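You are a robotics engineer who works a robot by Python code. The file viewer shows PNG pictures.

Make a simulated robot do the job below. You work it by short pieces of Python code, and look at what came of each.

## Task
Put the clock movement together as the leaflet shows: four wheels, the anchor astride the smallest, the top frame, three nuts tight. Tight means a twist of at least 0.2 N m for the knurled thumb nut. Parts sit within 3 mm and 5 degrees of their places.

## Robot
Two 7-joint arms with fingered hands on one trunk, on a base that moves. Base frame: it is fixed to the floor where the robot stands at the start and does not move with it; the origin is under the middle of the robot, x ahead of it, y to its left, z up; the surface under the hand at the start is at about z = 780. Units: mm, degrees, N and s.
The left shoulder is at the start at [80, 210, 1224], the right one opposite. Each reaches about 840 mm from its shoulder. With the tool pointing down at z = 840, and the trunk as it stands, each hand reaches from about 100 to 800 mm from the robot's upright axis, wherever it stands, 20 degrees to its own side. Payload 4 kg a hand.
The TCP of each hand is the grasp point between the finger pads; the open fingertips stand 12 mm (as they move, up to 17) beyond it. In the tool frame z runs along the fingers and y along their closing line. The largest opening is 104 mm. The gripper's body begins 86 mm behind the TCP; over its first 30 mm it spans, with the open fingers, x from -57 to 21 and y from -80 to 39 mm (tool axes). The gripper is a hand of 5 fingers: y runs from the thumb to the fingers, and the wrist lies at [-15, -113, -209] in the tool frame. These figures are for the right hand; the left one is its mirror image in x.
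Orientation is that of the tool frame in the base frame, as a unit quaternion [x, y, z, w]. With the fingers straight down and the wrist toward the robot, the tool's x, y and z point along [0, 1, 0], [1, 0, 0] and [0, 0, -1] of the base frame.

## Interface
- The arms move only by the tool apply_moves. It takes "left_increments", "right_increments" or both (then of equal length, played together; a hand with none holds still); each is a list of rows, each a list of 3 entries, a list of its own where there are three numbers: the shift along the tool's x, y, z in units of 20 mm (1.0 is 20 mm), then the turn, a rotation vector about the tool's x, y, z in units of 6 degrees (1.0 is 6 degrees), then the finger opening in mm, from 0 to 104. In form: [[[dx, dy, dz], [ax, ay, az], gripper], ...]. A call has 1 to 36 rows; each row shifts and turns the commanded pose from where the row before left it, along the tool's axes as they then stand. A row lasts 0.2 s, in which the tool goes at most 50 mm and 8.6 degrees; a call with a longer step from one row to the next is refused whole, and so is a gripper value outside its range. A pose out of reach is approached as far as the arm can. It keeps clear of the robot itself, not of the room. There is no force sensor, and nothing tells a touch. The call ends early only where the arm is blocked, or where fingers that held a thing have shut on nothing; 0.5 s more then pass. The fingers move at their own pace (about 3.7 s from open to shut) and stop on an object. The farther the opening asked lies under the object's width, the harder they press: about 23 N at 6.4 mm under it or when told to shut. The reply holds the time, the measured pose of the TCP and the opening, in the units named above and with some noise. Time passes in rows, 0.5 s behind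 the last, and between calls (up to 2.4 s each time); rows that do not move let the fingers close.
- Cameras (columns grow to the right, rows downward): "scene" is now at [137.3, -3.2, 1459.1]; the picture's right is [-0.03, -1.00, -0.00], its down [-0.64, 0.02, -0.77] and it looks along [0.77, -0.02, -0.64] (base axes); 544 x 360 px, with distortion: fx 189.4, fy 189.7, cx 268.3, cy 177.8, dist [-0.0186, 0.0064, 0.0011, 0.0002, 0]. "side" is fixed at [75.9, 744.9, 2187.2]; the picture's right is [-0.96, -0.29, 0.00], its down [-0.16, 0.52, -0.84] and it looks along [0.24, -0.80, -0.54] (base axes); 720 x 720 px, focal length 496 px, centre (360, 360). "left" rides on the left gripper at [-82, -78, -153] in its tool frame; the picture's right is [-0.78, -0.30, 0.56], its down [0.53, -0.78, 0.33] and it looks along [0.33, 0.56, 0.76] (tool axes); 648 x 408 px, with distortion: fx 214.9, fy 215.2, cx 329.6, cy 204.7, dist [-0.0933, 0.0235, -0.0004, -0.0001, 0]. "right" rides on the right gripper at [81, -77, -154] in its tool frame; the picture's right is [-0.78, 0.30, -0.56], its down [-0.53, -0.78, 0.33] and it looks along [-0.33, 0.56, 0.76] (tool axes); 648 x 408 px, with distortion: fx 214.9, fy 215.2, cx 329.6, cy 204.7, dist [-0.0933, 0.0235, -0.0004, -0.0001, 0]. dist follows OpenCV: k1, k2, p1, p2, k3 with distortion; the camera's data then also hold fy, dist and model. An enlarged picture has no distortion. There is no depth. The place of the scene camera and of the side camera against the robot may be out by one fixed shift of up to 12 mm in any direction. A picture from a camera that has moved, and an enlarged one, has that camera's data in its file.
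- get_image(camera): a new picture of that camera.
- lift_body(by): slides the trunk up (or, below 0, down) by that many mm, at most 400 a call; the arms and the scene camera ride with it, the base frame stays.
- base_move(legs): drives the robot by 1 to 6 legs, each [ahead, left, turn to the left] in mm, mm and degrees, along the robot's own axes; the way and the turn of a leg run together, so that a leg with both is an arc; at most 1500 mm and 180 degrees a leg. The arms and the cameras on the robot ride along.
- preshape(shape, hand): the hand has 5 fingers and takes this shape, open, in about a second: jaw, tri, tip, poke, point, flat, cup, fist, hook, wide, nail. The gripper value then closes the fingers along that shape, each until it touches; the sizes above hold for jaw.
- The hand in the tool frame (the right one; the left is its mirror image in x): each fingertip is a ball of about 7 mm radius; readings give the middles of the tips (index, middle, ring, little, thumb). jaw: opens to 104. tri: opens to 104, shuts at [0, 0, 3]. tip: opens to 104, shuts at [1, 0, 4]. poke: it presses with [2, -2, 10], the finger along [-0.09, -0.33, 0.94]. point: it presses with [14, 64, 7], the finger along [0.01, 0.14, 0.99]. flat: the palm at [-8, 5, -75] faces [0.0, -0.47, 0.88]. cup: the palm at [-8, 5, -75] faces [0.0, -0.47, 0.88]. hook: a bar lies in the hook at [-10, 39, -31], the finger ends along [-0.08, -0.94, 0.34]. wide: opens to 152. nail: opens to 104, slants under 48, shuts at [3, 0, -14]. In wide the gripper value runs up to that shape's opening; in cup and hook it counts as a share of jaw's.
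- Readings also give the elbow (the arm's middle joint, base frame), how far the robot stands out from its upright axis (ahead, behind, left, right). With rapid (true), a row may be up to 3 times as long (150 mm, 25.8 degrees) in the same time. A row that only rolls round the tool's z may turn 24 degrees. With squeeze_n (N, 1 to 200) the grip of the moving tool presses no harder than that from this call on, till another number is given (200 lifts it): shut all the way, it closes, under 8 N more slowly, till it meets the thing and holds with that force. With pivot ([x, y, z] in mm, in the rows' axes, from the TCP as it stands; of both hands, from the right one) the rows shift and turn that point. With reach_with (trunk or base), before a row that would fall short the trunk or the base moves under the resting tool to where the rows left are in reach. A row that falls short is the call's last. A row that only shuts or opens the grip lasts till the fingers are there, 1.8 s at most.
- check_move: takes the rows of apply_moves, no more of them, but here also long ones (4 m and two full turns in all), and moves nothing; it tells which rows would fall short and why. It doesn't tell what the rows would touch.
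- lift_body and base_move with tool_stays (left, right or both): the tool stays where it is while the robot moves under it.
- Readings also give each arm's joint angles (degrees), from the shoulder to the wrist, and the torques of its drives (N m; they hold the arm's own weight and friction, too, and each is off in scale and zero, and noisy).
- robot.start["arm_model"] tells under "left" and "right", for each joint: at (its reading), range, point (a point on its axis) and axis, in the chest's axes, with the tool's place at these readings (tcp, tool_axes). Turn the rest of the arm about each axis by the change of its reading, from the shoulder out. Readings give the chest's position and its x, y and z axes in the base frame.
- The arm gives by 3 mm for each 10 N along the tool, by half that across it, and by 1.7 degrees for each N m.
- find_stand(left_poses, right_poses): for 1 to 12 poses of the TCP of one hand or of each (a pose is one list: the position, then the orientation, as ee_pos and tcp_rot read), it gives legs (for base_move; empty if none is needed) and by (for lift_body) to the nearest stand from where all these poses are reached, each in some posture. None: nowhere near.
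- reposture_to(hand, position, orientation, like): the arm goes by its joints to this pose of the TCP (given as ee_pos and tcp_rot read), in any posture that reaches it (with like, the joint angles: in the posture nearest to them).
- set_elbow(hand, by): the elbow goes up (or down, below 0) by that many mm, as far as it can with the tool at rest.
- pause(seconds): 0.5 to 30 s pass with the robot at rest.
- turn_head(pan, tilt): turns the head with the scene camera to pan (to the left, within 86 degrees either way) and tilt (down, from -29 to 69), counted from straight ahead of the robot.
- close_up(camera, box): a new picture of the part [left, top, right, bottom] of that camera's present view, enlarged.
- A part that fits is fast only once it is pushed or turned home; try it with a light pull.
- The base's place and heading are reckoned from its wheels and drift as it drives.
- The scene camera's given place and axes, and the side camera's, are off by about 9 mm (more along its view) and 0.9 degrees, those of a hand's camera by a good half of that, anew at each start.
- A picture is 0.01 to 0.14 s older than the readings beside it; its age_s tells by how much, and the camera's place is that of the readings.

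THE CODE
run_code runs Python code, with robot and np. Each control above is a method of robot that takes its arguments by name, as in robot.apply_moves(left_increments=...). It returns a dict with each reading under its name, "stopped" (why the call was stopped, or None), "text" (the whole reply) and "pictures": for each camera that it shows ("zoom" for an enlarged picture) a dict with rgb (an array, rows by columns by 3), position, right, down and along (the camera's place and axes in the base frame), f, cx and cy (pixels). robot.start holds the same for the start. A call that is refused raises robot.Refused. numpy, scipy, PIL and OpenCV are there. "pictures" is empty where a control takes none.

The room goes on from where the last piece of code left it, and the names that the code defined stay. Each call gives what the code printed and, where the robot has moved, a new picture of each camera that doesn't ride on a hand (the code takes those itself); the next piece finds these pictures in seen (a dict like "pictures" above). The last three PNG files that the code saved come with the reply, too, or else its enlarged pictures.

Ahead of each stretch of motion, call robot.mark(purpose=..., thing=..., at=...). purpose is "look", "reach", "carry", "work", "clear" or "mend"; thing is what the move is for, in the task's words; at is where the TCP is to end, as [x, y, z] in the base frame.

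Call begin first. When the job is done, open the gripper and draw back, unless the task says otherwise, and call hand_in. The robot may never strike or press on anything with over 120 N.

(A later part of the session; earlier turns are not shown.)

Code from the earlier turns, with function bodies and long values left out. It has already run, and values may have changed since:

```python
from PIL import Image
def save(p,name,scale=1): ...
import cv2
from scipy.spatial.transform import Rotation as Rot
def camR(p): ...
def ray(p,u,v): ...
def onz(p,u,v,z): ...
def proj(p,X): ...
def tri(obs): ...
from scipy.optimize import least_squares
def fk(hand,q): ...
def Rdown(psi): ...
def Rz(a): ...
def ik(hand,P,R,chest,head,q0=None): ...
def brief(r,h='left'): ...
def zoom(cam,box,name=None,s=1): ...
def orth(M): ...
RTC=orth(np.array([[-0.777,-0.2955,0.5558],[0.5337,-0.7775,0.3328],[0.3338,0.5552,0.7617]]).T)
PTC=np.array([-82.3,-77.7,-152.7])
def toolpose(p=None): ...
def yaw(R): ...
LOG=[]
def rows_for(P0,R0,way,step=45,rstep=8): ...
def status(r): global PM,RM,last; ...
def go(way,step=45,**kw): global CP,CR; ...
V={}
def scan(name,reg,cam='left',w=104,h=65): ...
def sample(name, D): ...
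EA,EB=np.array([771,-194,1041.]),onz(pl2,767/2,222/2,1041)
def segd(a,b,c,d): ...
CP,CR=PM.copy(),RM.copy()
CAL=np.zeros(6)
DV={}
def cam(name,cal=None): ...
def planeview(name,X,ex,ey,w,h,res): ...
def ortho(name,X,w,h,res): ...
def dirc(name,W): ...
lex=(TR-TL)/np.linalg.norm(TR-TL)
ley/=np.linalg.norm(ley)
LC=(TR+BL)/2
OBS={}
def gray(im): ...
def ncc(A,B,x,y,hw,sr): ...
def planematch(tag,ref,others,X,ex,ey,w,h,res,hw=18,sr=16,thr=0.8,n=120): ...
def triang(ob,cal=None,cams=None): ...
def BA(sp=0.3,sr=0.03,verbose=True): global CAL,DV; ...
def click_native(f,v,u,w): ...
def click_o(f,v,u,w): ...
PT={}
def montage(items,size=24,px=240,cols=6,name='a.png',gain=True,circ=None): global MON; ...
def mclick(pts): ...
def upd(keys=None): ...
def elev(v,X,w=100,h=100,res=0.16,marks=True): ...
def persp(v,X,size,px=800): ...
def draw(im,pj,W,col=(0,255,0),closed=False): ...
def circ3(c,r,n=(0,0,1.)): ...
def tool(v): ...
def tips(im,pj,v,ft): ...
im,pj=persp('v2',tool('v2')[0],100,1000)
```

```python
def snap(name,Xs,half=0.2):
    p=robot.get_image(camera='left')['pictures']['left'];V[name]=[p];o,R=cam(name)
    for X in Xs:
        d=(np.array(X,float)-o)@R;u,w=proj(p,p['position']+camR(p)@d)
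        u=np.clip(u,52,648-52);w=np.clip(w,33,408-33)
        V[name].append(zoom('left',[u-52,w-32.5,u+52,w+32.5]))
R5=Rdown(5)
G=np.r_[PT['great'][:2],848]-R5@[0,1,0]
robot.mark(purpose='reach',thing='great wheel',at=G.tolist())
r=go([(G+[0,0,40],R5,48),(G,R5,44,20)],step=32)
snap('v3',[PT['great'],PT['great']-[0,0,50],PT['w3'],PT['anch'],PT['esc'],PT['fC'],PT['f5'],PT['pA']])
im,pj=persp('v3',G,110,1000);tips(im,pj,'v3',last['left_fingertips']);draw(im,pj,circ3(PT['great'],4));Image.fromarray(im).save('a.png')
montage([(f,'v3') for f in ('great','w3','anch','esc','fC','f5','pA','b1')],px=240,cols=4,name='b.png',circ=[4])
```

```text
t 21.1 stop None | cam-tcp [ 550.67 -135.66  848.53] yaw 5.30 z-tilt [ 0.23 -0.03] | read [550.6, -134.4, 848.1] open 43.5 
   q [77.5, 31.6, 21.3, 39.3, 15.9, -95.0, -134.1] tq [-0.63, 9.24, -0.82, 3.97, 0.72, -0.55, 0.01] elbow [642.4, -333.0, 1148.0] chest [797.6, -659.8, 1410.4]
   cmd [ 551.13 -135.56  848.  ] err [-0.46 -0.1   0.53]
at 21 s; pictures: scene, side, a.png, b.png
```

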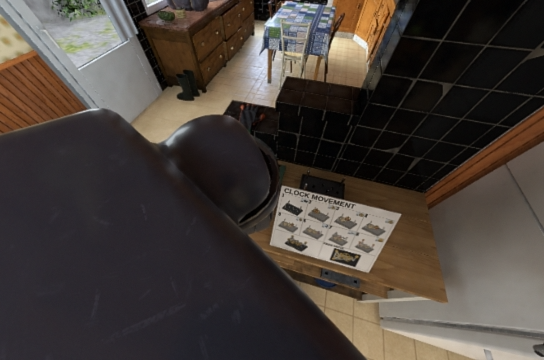

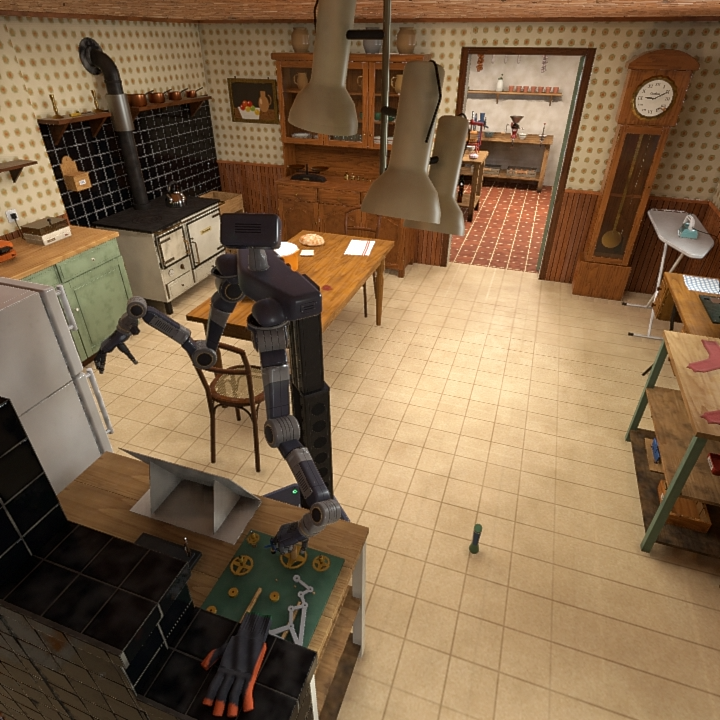

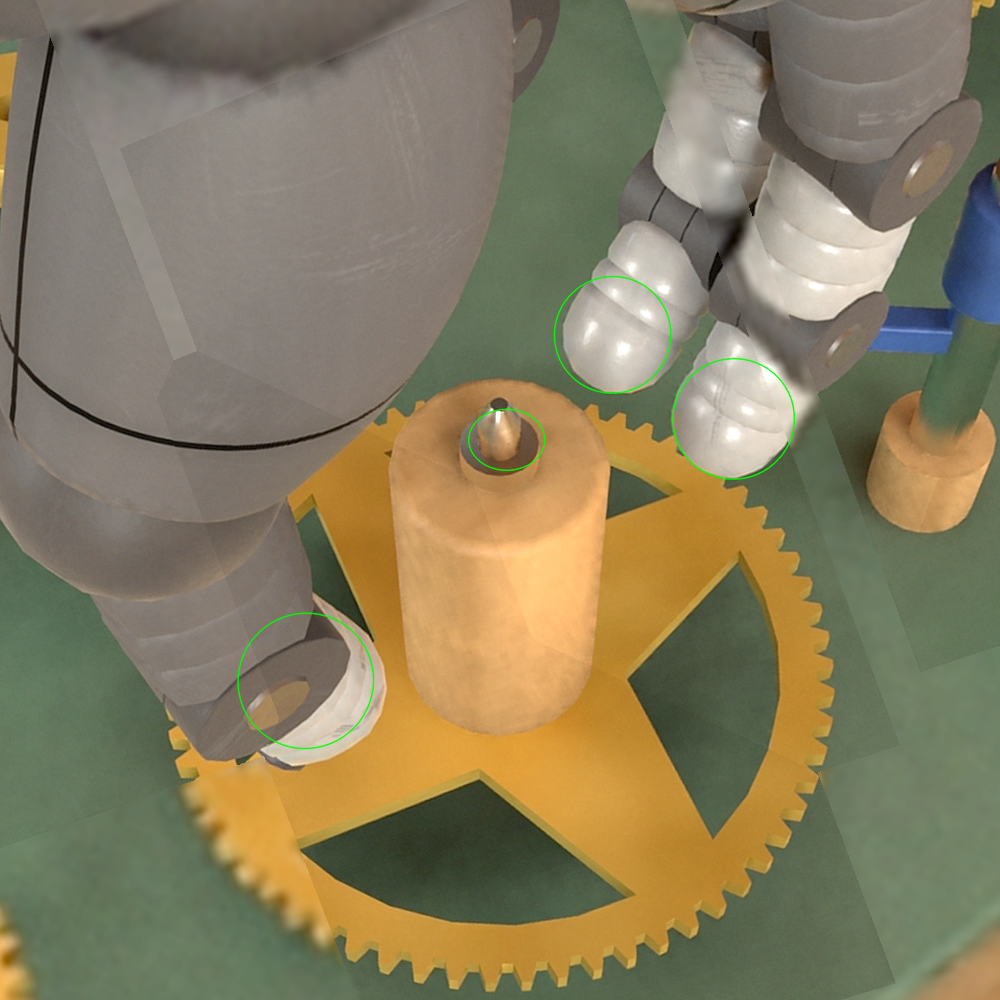

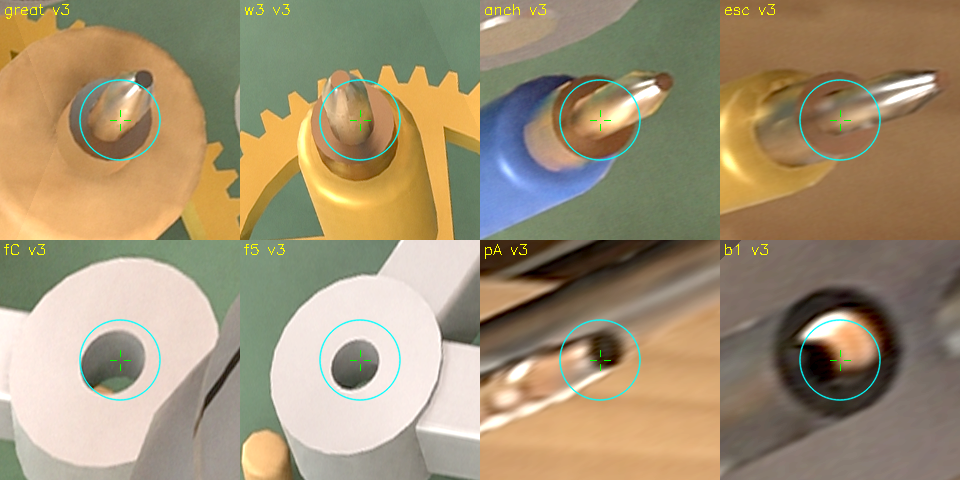

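```python
mclick([(110,120),(353,120),(594,117),(838,115),(113,362),(356,364),(603,348),(839,350)])
BA(0.3,0.03);upd(['great','w3','anch','esc','b1','b2','b3','b4','b5','pA','pB'])
def grip(g,n=1,**kw):
    r=robot.apply_moves(left_increments=[[[0,0,0],[0,0,0],g]]*n,**kw);status(r);print('   tips',r['left_fingertips']);return r
r=grip(0,1,squeeze_n=14)
snap('v4',[PT['great'],PT['great']-[0,0,50]])
im,pj=persp('v4',G,110,1000);tips(im,pj,'v4',last['left_fingertips']);draw(im,pj,circ3(PT['great'],4));Image.fromarray(im).save('a.png')
```

```text
median res mrad 0.13116363325566965 n 316 rot deg (tool) [-0.14  0.33 -0.39] shift tool [ 6.19  2.84 -0.51] +- [0.62 0.66 4.99]
  v0 [ 0.   -0.03 -0.01] [ 0.26 -0.1  -0.07]
  v1 [-0.03  0.02  0.02] [-0.22  0.04 -0.46]
  v2 [ 0.02 -0.03  0.02] [-0.25  0.2   0.53]
  v3 [ 0.    0.02 -0.04] [ 0.22 -0.14 -0.01]
great [ 552.24 -135.68  854.57] res [0.26 0.47 0.25]
w3 [ 457.88 -128.59  854.57] res [1.51 0.58 0.31]
anch [ 626.87 -145.72  854.14] res [0.75 0.49 0.05]
esc [ 696.31 -151.04  854.4 ] res [0.76 0.74 0.17]
b1 [918.87  -9.76 814.62] res [0.11 0.15 0.25]
b2 [964.3    7.94 814.56] res [0.06 0.07]
b3 [988.01 -25.16 814.86] res [0.07 0.07]
b4 [1013.68   -2.9   814.49] res [0.25 0.26]
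b5 [1038.15  -23.22  814.76] res [0.12 0.13]
pA [873.16 -54.49 885.84] res [0.04 0.45 0.4 ]
pB [879.28  41.01 886.2 ] res [0. 0.]
t 23.0 stop None | cam-tcp [ 551.99 -136.75  849.19] yaw 5.12 z-tilt [0.16 0.05] | read [551.3, -134.3, 848.6] open 16.1 
   q [77.4, 31.5, 21.3, 39.5, 16.0, -95.1, -134.0] tq [-0.21, 9.81, -0.9, 3.81, 0.64, -0.5, 0.02] elbow [645.0, -330.9, 1145.2] chest [797.7, -660.0, 1410.4]
   tips [[-9.9, 12.7, 3.7], [8.5, 14.5, 4.1], [24.4, -7.9, -59.2], [35.5, -7.4, -66.0], [-1.4, -17.0, 2.8]]
at 23 s; pictures: scene, side, a.png
```

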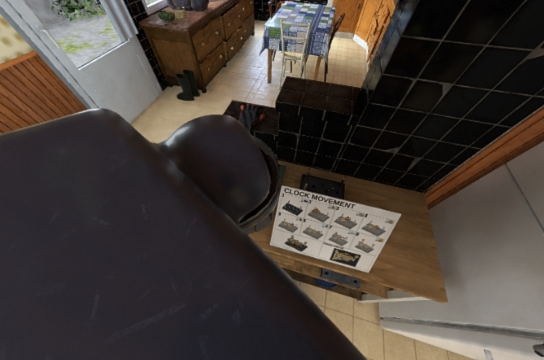

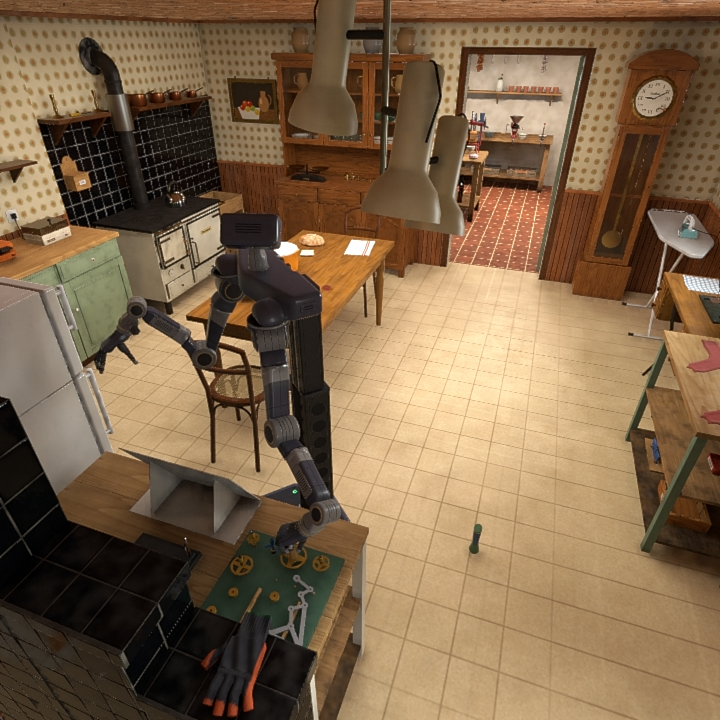

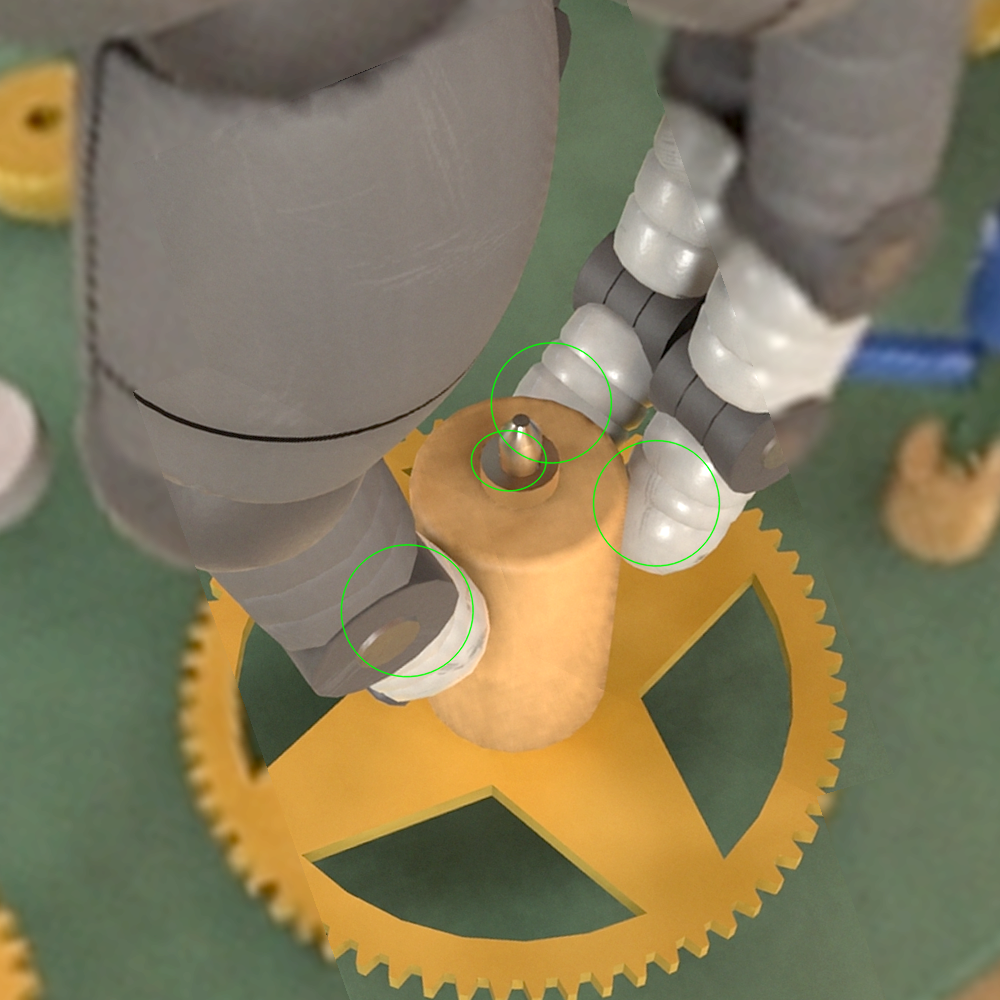

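```python
A=gray(V['v3'][0]['rgb']);B=gray(V['v4'][0]['rgb'])
for x,y in cv2.goodFeaturesToTrack(A,30,0.02,30,blockSize=7)[:,0].astype(int):
    m=ncc(A,B,x,y,8,4)
    if m: print(x,y,np.array([m[0]-x,m[1]-y,m[2]]))
for v in ('v3','v4'): print(V[v][0]['position'],V[v][0]['along']*1000,V[v][1]['position'])
save(V['v4'][0],'a.png',2)
```

```text
109 217 [0.28 0.72 0.97]
40 257 [0.19 0.42 0.97]
74 209 [0.38 0.82 0.99]
102 154 [0.31 0.62 0.98]
39 60 [0.46 0.73 0.97]
176 179 [0.26 0.43 0.97]
307 362 [0.69 0.8  0.98]
304 308 [0.8  0.63 0.9 ]
265 366 [0.48 0.71 0.98]
262 81 [0.21 0.21 0.99]
233 125 [0.11 0.12 0.99]
224 360 [0.68 0.7  0.99]
608 151 [0.55 0.22 0.97]
146 80 [0.11 0.49 0.96]
137 111 [0.28 0.48 0.98]
206 322 [-0.   -0.01  1.  ]
184 137 [0.25 0.36 0.97]
610 27 [ 0.36 -0.19  1.  ]
321 168 [0.79 0.76 0.77]
152 228 [-0.2   0.47  0.93]
251 337 [0.57 0.68 0.98]
71 22 [0.19 0.76 0.98]
205 195 [-0.21  0.22  0.99]
374 357 [0.67 1.03 0.98]
281 339 [0.58 0.57 0.97]
[ 480.3 -224.7 1001. ] [ 525.   383.2 -759.9] [ 480.3 -224.7 1001. ]
[ 481.5 -225.8 1001.6] [ 525.4  382.7 -759.9] [ 481.5 -225.8 1001.6]
at 23 s; pictures: a.png
```

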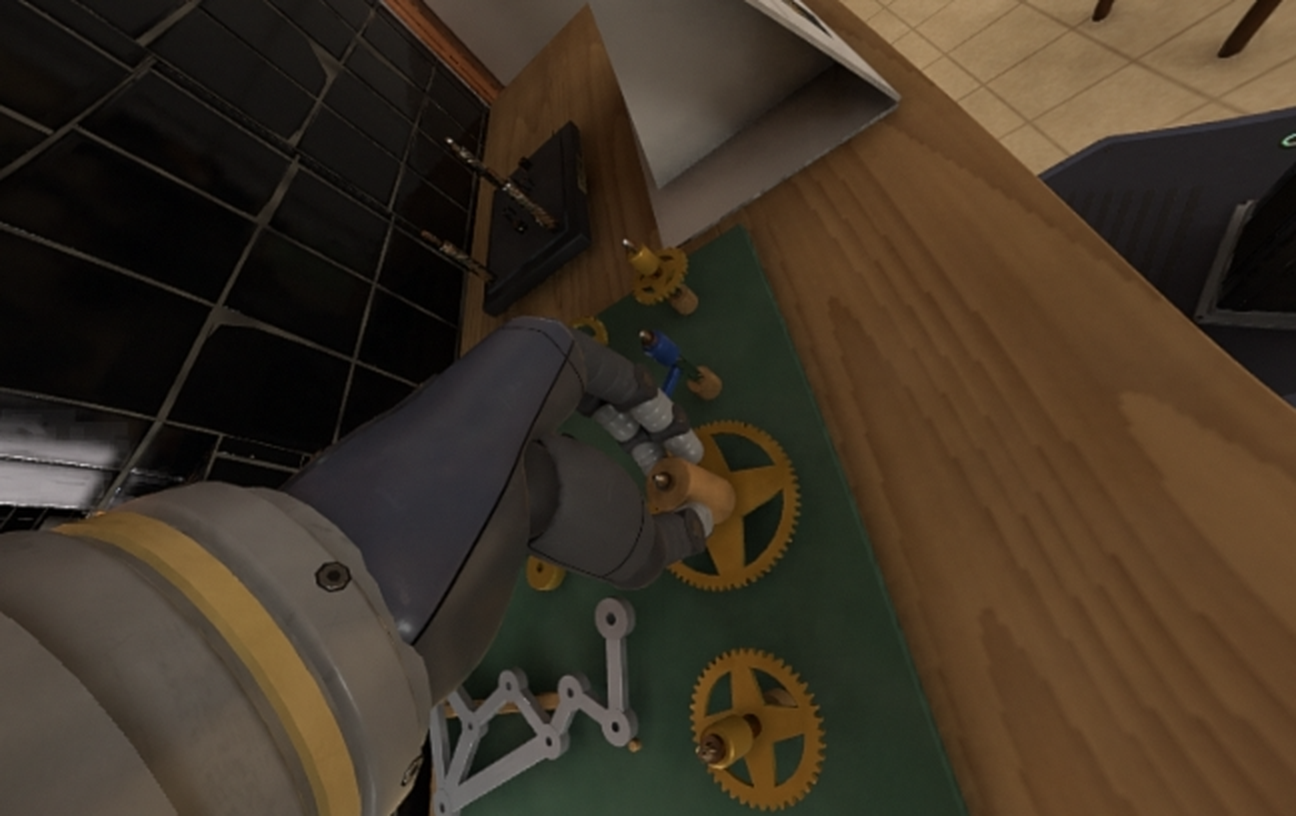

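```python
a,b=V['v3'][0],V['v4'][0]
for (u,w,z,obs) in [(307,362,808,(.69,.8)),(224,360,808,(.68,.7)),(321,168,855,(.79,.76)),(608,151,250,(.55,.22)),(610,27,0,(.36,-.19)),(262,81,815,(.21,.21)),(233,125,860,(.11,.12)),(40,257,925,(.19,.42))]:
    X=onz(a,u,w,z);print(X,proj(b,X)-[u,w],obs)
```

```text
[463.71 -58.37 808.  ] [0.27 1.67] (0.69, 0.8)
[482.04  82.6  808.  ] [0.4  1.64] (0.68, 0.7)
[ 625.08 -152.4   855.  ] [-0.47  1.88] (0.79, 0.76)
[ 704.17 -680.04  250.  ] [-0.71 -0.18] (0.55, 0.22)
[ 1241.86 -1156.41    -0.  ] [-1.32 -0.14] (0.36, -0.19)
[1016.62  -41.93  815.  ] [-0.61  1.11] (0.21, 0.21)
[835.32  -6.18 860.  ] [-0.46  1.43] (0.11, 0.12)
[2335.3  4754.93  925.  ] [-0.07  1.3 ] (0.19, 0.42)
at 23 s; pictures: none, as the robot has not moved
```

```python
BA(0.7,0.12);upd(['great','w3','anch','esc','b1','b2','b3','b4','b5','pA','pB'])
def clearance(way,step=45):
    rows,poses=rows_for(CP,CR,way,step);q=np.array(last['left_joint angles']);out=[]
    for P,R in poses:
        q,e,pts=ik('left',P,R,np.array(last['chest position']),last['robot x, y, heading'][2],q);c=P+R@PTC
        out.append((int(segd(pts[3],pts[5],EA,EB)),int(segd(c,c,EA,EB)),round(e)))
    print(len(rows),'rows; min forearm',min(o[0] for o in out),'min cam',min(o[1] for o in out),'max ik err',max(o[2] for o in out));print(robot.check_move(left_increments=rows)['text'].split('\n')[0])
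H=np.r_[PT['b1'][:2],890]-R5@[0,1,0]
way=[(CP+[0,0,16],R5,0,8),(CP+[0,0,70],R5,0,30),((590,-100,950),R5,0),((700,-30,960),R5,0),((880,-12,960),R5,0),(H+[-8,0,62],R5,0),(H+[0,0,40],R5,0),(H,R5,0,20)]
clearance(way)
```

```text
median res mrad 0.13013110846763093 n 316 rot deg (tool) [-0.08  0.29 -0.36] shift tool [ 5.69  2.77 -0.1 ] +- [1.36 1.4  5.  ]
  v0 [ 0.   -0.06 -0.01] [ 0.21 -0.15  0.06]
  v1 [-0.03  0.05  0.04] [-0.3   0.07 -0.45]
  v2 [-0.   -0.05  0.03] [-0.21  0.31  0.53]
  v3 [ 0.03  0.04 -0.05] [ 0.3  -0.23 -0.13]
great [ 552.2  -136.32  853.81] res [0.22 0.4  0.2 ]
w3 [ 457.79 -129.2   853.98] res [1.69 0.49 0.35]
anch [ 626.89 -146.38  853.28] res [0.72 0.36 0.12]
esc [ 696.41 -151.74  853.46] res [0.78 0.57 0.13]
b1 [919.18 -10.46 813.35] res [0.07 0.11 0.11]
b2 [964.58   7.23 813.34] res [0.11 0.11]
b3 [988.31 -25.9  813.67] res [0.1  0.11]
b4 [1013.99   -3.63  813.25] res [0.28 0.3 ]
b5 [1038.47  -23.97  813.53] res [0.09 0.09]
pA [873.46 -55.16 884.71] res [0.14 0.28 0.14]
pB [879.54  40.43 885.06] res [0.05 0.05]
18 rows; min forearm 95 min cam 99 max ik err 0
every row is in reach
at 23 s; pictures: scene, side
```

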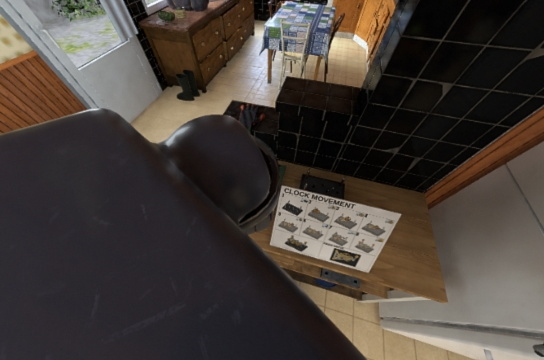

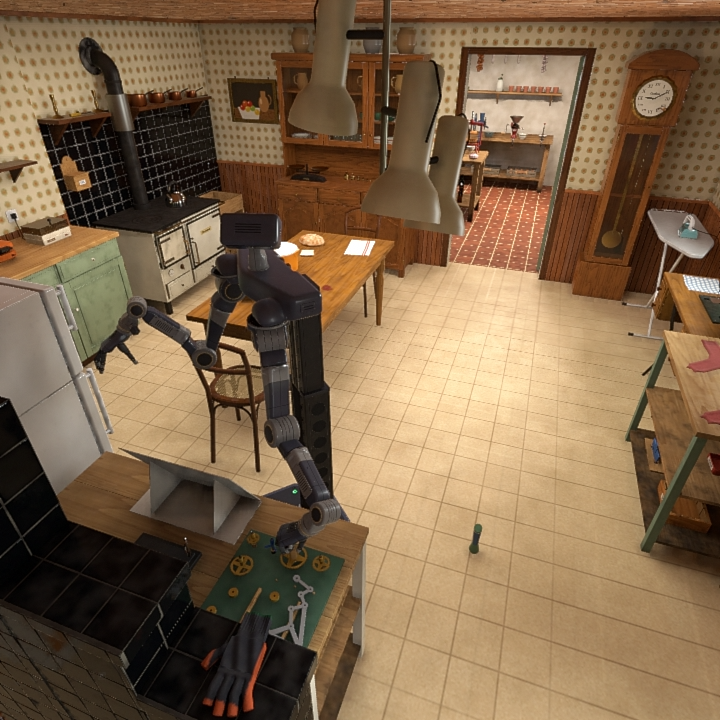

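```python
_cal=np.r_[RTC.T@np.radians([-.24,.36,-.41]),RTC.T@np.array([6.89,2.47,-3.2])]
FT0=np.array([0,30,3.5])
def tool2cam(X,cal=None):
    cal=CAL if cal is None else cal
    return Rot.from_rotvec(cal[:3]).as_matrix().T@(RTC.T@(X-PTC)-cal[3:])
FD0=tool2cam(FT0,_cal);FD0/=np.linalg.norm(FD0)
def BA(sp=0.7,sr=0.12,verbose=1):
    global CAL,DV
    F=[k for k in OBS if len(OBS[k])>1];vs=sorted({v for k in F for v in OBS[k]},key=lambda s:int(s[1:]))
    def setp(x):
        global CAL,DV
        CAL=np.r_[x[:3]/1000,x[3:6]];
        for i,v in enumerate(vs): DV[v]=np.r_[x[6+6*i:9+6*i]/1000,x[9+6*i:12+6*i]]
    fi=np.array([i for i,k in enumerate(F) for v in OBS[k]]);vi=np.array([vs.index(v) for k in F for v in OBS[k]]);D=np.array([d for k in F for d in OBS[k].values()])
    def res(x):
        setp(x);cs=[cam(v) for v in vs];o=np.array([c[0] for c in cs])[vi];d=np.einsum('nij,nj->ni',np.array([c[1] for c in cs])[vi],D)
        M=np.eye(3)-d[:,:,None]*d[:,None,:];w=np.ones(len(d))
        for it in range(2):
            A=np.zeros((len(F),3,3));b=np.zeros((len(F),3));np.add.at(A,fi,M*w[:,None,None]);np.add.at(b,fi,np.einsum('nij,nj->ni',M,o)*w[:,None])
            X=np.linalg.solve(A,b[...,None])[...,0];e=X[fi]-o;w=1/(e**2).sum(1)
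        return np.einsum('nij,nj->ni',M,e)*np.sqrt(w)[:,None]*1000
    sg=np.r_[[6]*3,[5]*3,np.tile([sr*17.5]*3+[sp]*3,len(vs))]
    def f(x):
        r=res(x).ravel()/0.5;r=np.sign(r)*np.sqrt(2*np.log1p(r*r/2));return np.r_[r,x/sg,np.cross(FD0,tool2cam(FT0))/0.4]
    x0=np.r_[CAL[:3]*1000,CAL[3:],np.concatenate([np.r_[DV[v][:3]*1000,DV[v][3:]] if v in DV else np.zeros(6) for v in vs])]
    s=least_squares(f,x0,x_scale=sg);r=res(s.x);C=np.linalg.inv(s.jac.T@s.jac)
    print('median res mrad %.2f'%np.median(np.linalg.norm(r,axis=1)),'n',len(r),'rot deg (tool)',np.degrees(RTC@CAL[:3]),'shift tool',RTC@CAL[3:],'+-',np.sqrt(np.diag(RTC@C[3:6,3:6]@RTC.T)))
    if verbose:
        for v in vs: print(' ',v,np.degrees(DV[v][:3]),DV[v][3:])
BA();upd(['great','b1','pA'])
robot.mark(purpose='carry',thing='great wheel',at=[918,-10,864])
r=go(way[:4])
scan('v5',[230,60,460,408]);save(V['v5'][0],'a.png',2)
Image.fromarray(ortho('v5',(750,-20,790),700,400,0.5)).save('b.png')
```

```text
median res mrad 0.13 n 316 rot deg (tool) [-0.11  0.31 -0.28] shift tool [ 6.83  2.24 -4.17] +- [0.93 1.13 1.89]
  v0 [-0.01 -0.06 -0.01] [ 0.1  -0.31 -0.  ]
  v1 [-0.03  0.03  0.04] [-0.02  0.46 -0.45]
  v2 [ 0.01 -0.05  0.03] [-0.34  0.13  0.5 ]
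  v3 [ 0.03  0.04 -0.05] [ 0.26 -0.28 -0.05]
great [ 551.64 -135.38  858.15] res [0.22 0.41 0.2 ]
b1 [918.59 -10.12 817.94] res [0.06 0.12 0.11]
pA [872.81 -54.75 889.2 ] res [0.14 0.29 0.16]
t 25.4 stop None | cam-tcp [699.87 -31.21 961.48] yaw 5.19 z-tilt [ 0.13 -0.11] | read [699.1, -30.3, 960.8] open 15.8 
   q [51.9, 34.2, 20.1, 57.6, 24.8, -100.4, -103.8] tq [0.21, 11.03, -0.72, 4.63, 1.16, -0.16, -0.04] elbow [699.0, -303.0, 1151.1] chest [798.0, -659.6, 1410.4]
   cmd [700. -30. 960.] err [-0.13 -1.21  1.48]
at 25 s; pictures: scene, side, a.png, b.png
```

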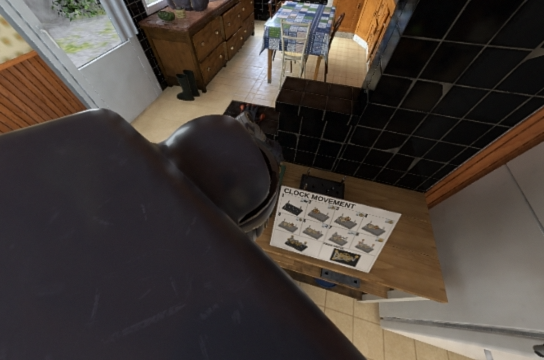

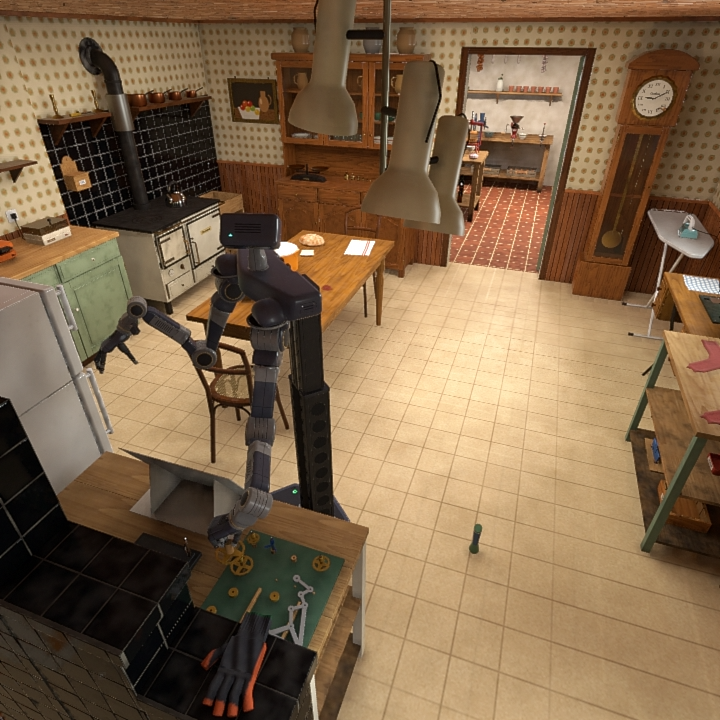

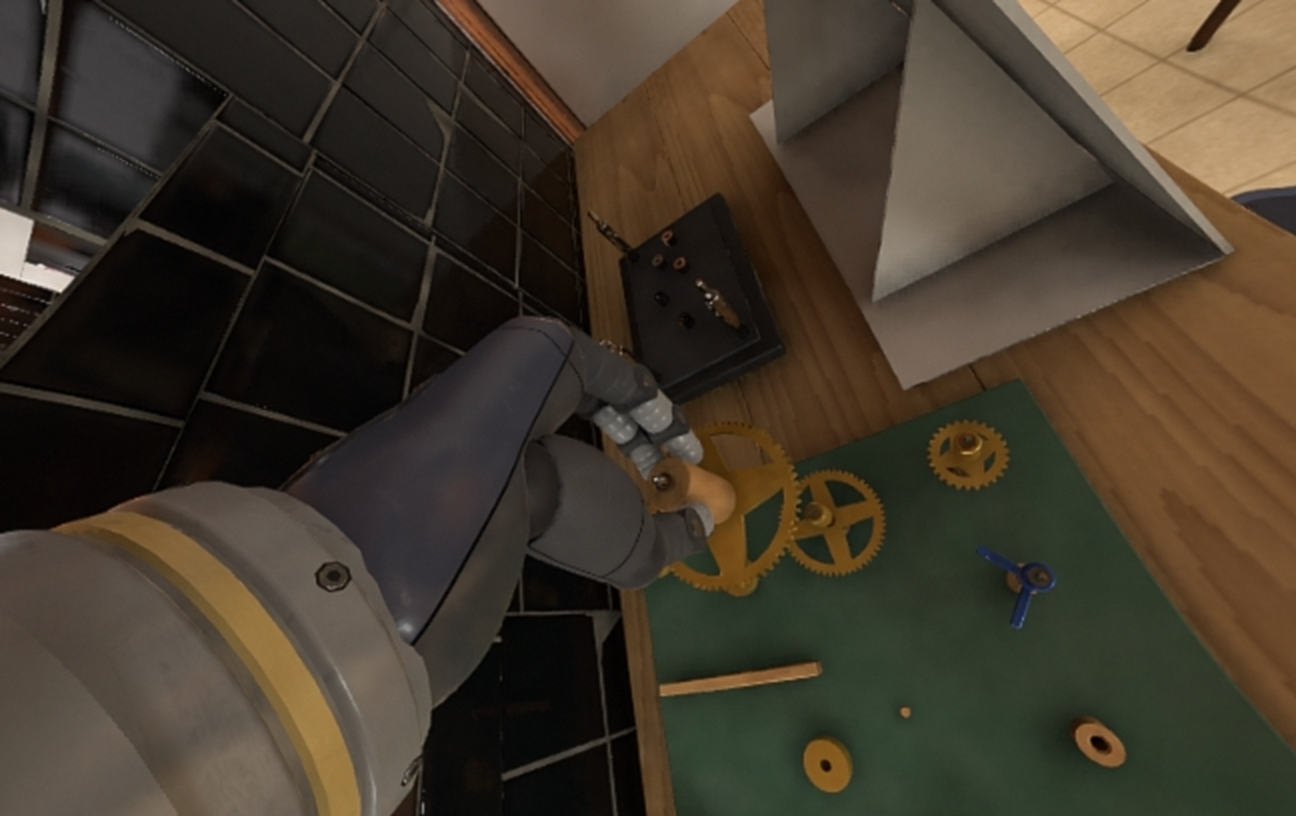

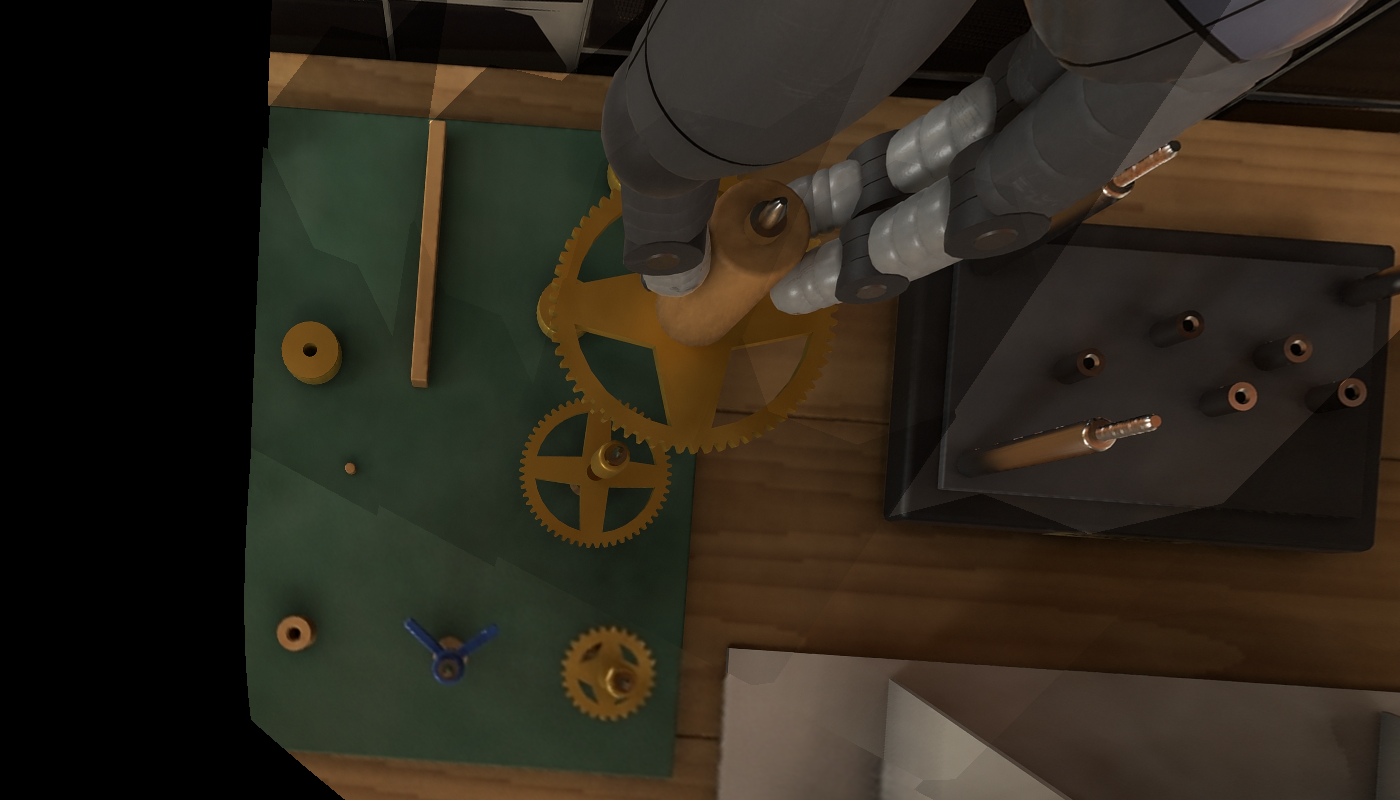

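```python
scan('v5',[450,200,570,400])
def click_w(f,v,W):
    OBS.setdefault(f,{})[v]=dirc(v,W)
def rayz(v,d,z):
    o,R=cam(v);d=R@d;return o+d*(z-o[2])/d[2]
click_w('w2','v5',[400+616*.5,180-455*.5,790]);click_o('w2','v1',431,237)
click_native('pC','v5',589,214);click_native('pC','v1',824,167)
upd(['w2','pC'])
H=np.r_[PT['b1'][:2],890]-R5@[0,1,0]
r=go([((880,-12,960),R5,0),(H+[-8,0,62],R5,0),(H+[0,0,40],R5,0),(H,R5,0,20)])
scan('v6',[220,110,470,370]);save(V['v6'][0],'a.png',2)
montage([(f,v) for v in ('v5','v6') for f in ('b1','b2','b3','b4','b5','pA','pB','pC')]+[('pC','v1'),('pC','v2'),('w2','v1'),('w2','v5'),('esc','v5'),('anch','v5'),('pC','v3'),('pB','v3')],px=200,name='b.png',circ=[4,6.5])
```

```text
w2 [692.39 -60.79 857.01] res [0.29 0.48]
pC [1051.26   24.18  889.86] res [2.3  2.65]
t 27.0 stop stopped in row 6 (left hand): the held thing left the tool; the commanded pose is now the measured one | cam-tcp [903.1  -10.25 956.04] yaw 5.13 z-tilt [-0.13 -0.14] | read [901.2, -9.0, 956.7] open 0.1 
   q [28.4, 35.5, 16.3, 54.3, 27.3, -83.0, -82.9] tq [-0.14, 11.03, -0.7, 4.65, 0.98, 0.13, -0.01] elbow [763.5, -308.9, 1153.4] chest [800.9, -659.1, 1409.1]
   cmd [917.59 -10.21 890.  ] err [-14.49  -0.04  66.04]
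clock: 27.0
left_ee_pos: [901.2, -9.0, 956.7]
left_tcp_rot: [0.674, 0.739, -0.002, 0.0]
left_opening: 0.1
left_shape: tri
left_fingertips: [[-8.5, 4.9, 3.9], [7.7, 5.1, 4.0], [24.9, -7.1, -56.0], [37.3, -9.2, -61.9], [-0.1, -7.2, 3.2]]
left_joint angles: [28.4, 35.5, 16.3, 54.3, 27.3, -83.0, -82.9]
left_joint torques: [-0.14, 11.03, -0.7, 4.65, 0.98, 0.13, -0.01]
left_elbow: [763.5, -308.9, 1153.4]
right_ee_pos: [1351.8, -479.4, 1164.6]
right_tcp_rot: [0.393, 0.919, -0.001, -0.001]
right_opening: 103.5
right_shape: jaw
right_fingertips: [[6.2, 58.0, 3.0], [-10.1, 59.1, 4.4], [-28.6, 59.4, -0.4], [-43.7, 56.6, -18.9], [0.6, -59.3, 1.7]]
right_joint angles: [4.9, 32.0, 5.9, 104.4, 3.5, -99.8, -9.2]
right_joint torques: [0.13, 9.99, 0.73, 6.08, 0.18, 0.78, -0.04]
right_elbow: [1109.1, -663.8, 1145.8]
left joints allow a turn about the tool's z of: [50.0, -180.0]
trunk travel left (down, up): [-785.0, 55.0]
robot x, y, heading: [797.3, -664.5, 43.7]
stands out: [603.0, 270.0, 542.0, 313.0]
chest position: [800.9, -659.1, 1409.1]
chest axes: [[0.7224, 0.6915, -0.0032], [-0.6915, 0.7224, -0.0002], [0.0022, 0.0024, 1.0]]
head pan, tilt: [58.1, 56.1]
stopped in row 6 (left hand): the held thing left the tool; the commanded pose is now the measured one
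at 27 s; pictures: scene, side, a.png, b.png
```

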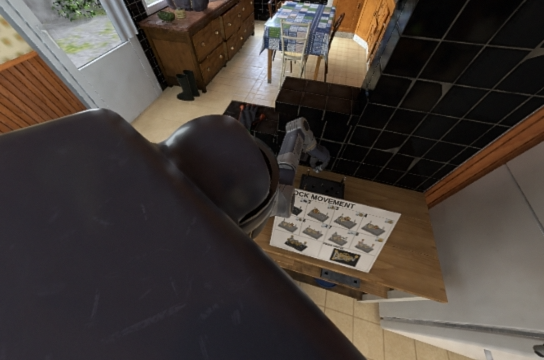

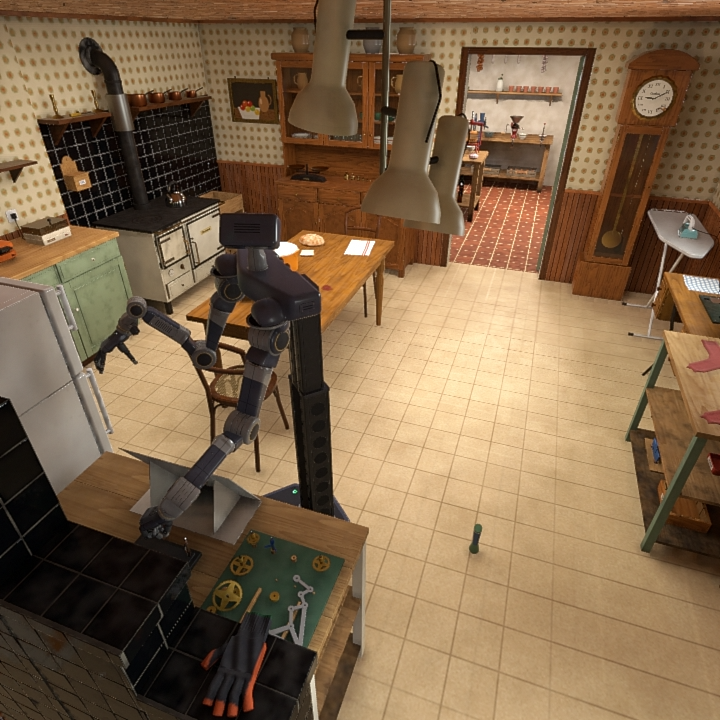

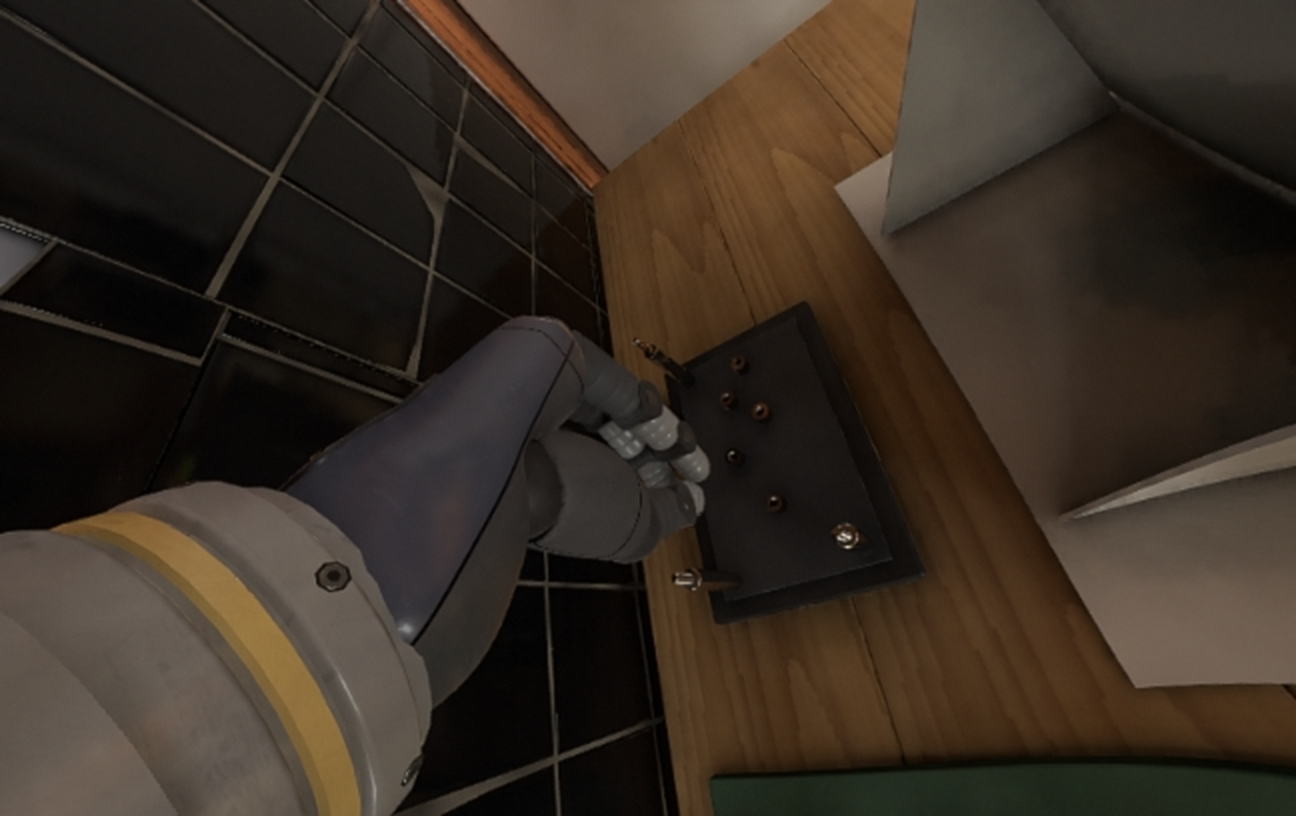

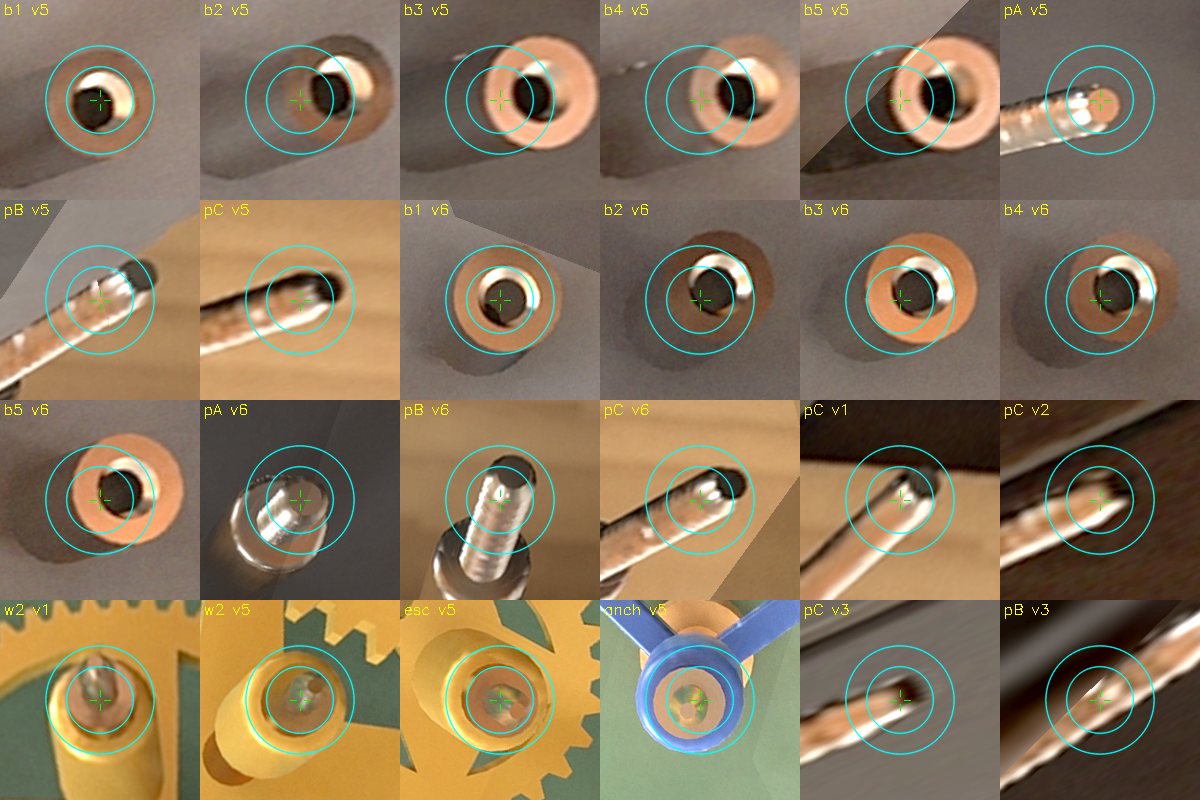

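```python
CP,CR=PM.copy(),RM.copy()
for l in LOG[-4:]: print(l[6],l[7])
zs=zoom('side',[180,520,300,640],'a.png',1.3)
ims=[]
for v in ('v4','v5','v6'):
    P,R=tool(v);im,pj=persp(v,P,80,600);ims.append(im)
Image.fromarray(np.hstack(ims)).save('b.png')
```

```text
43.5 [[-9.5, 29.4, 4.2], [9.1, 28.9, 4.2], [25.3, -7.2, -55.0], [36.3, -8.4, -62.3], [-0.6, -28.9, 2.5]]
16.1 [[-9.9, 12.7, 3.7], [8.5, 14.5, 4.1], [24.4, -7.9, -59.2], [35.5, -7.4, -66.0], [-1.4, -17.0, 2.8]]
15.8 [[-9.9, 12.7, 3.7], [8.9, 13.8, 4.2], [25.2, -5.1, -66.5], [36.9, -4.9, -70.2], [-1.4, -17.0, 2.8]]
0.1 [[-8.5, 4.9, 3.9], [7.7, 5.1, 4.0], [24.9, -7.1, -56.0], [37.3, -9.2, -61.9], [-0.1, -7.2, 3.2]]
at 27 s; pictures: a.png, b.png
```

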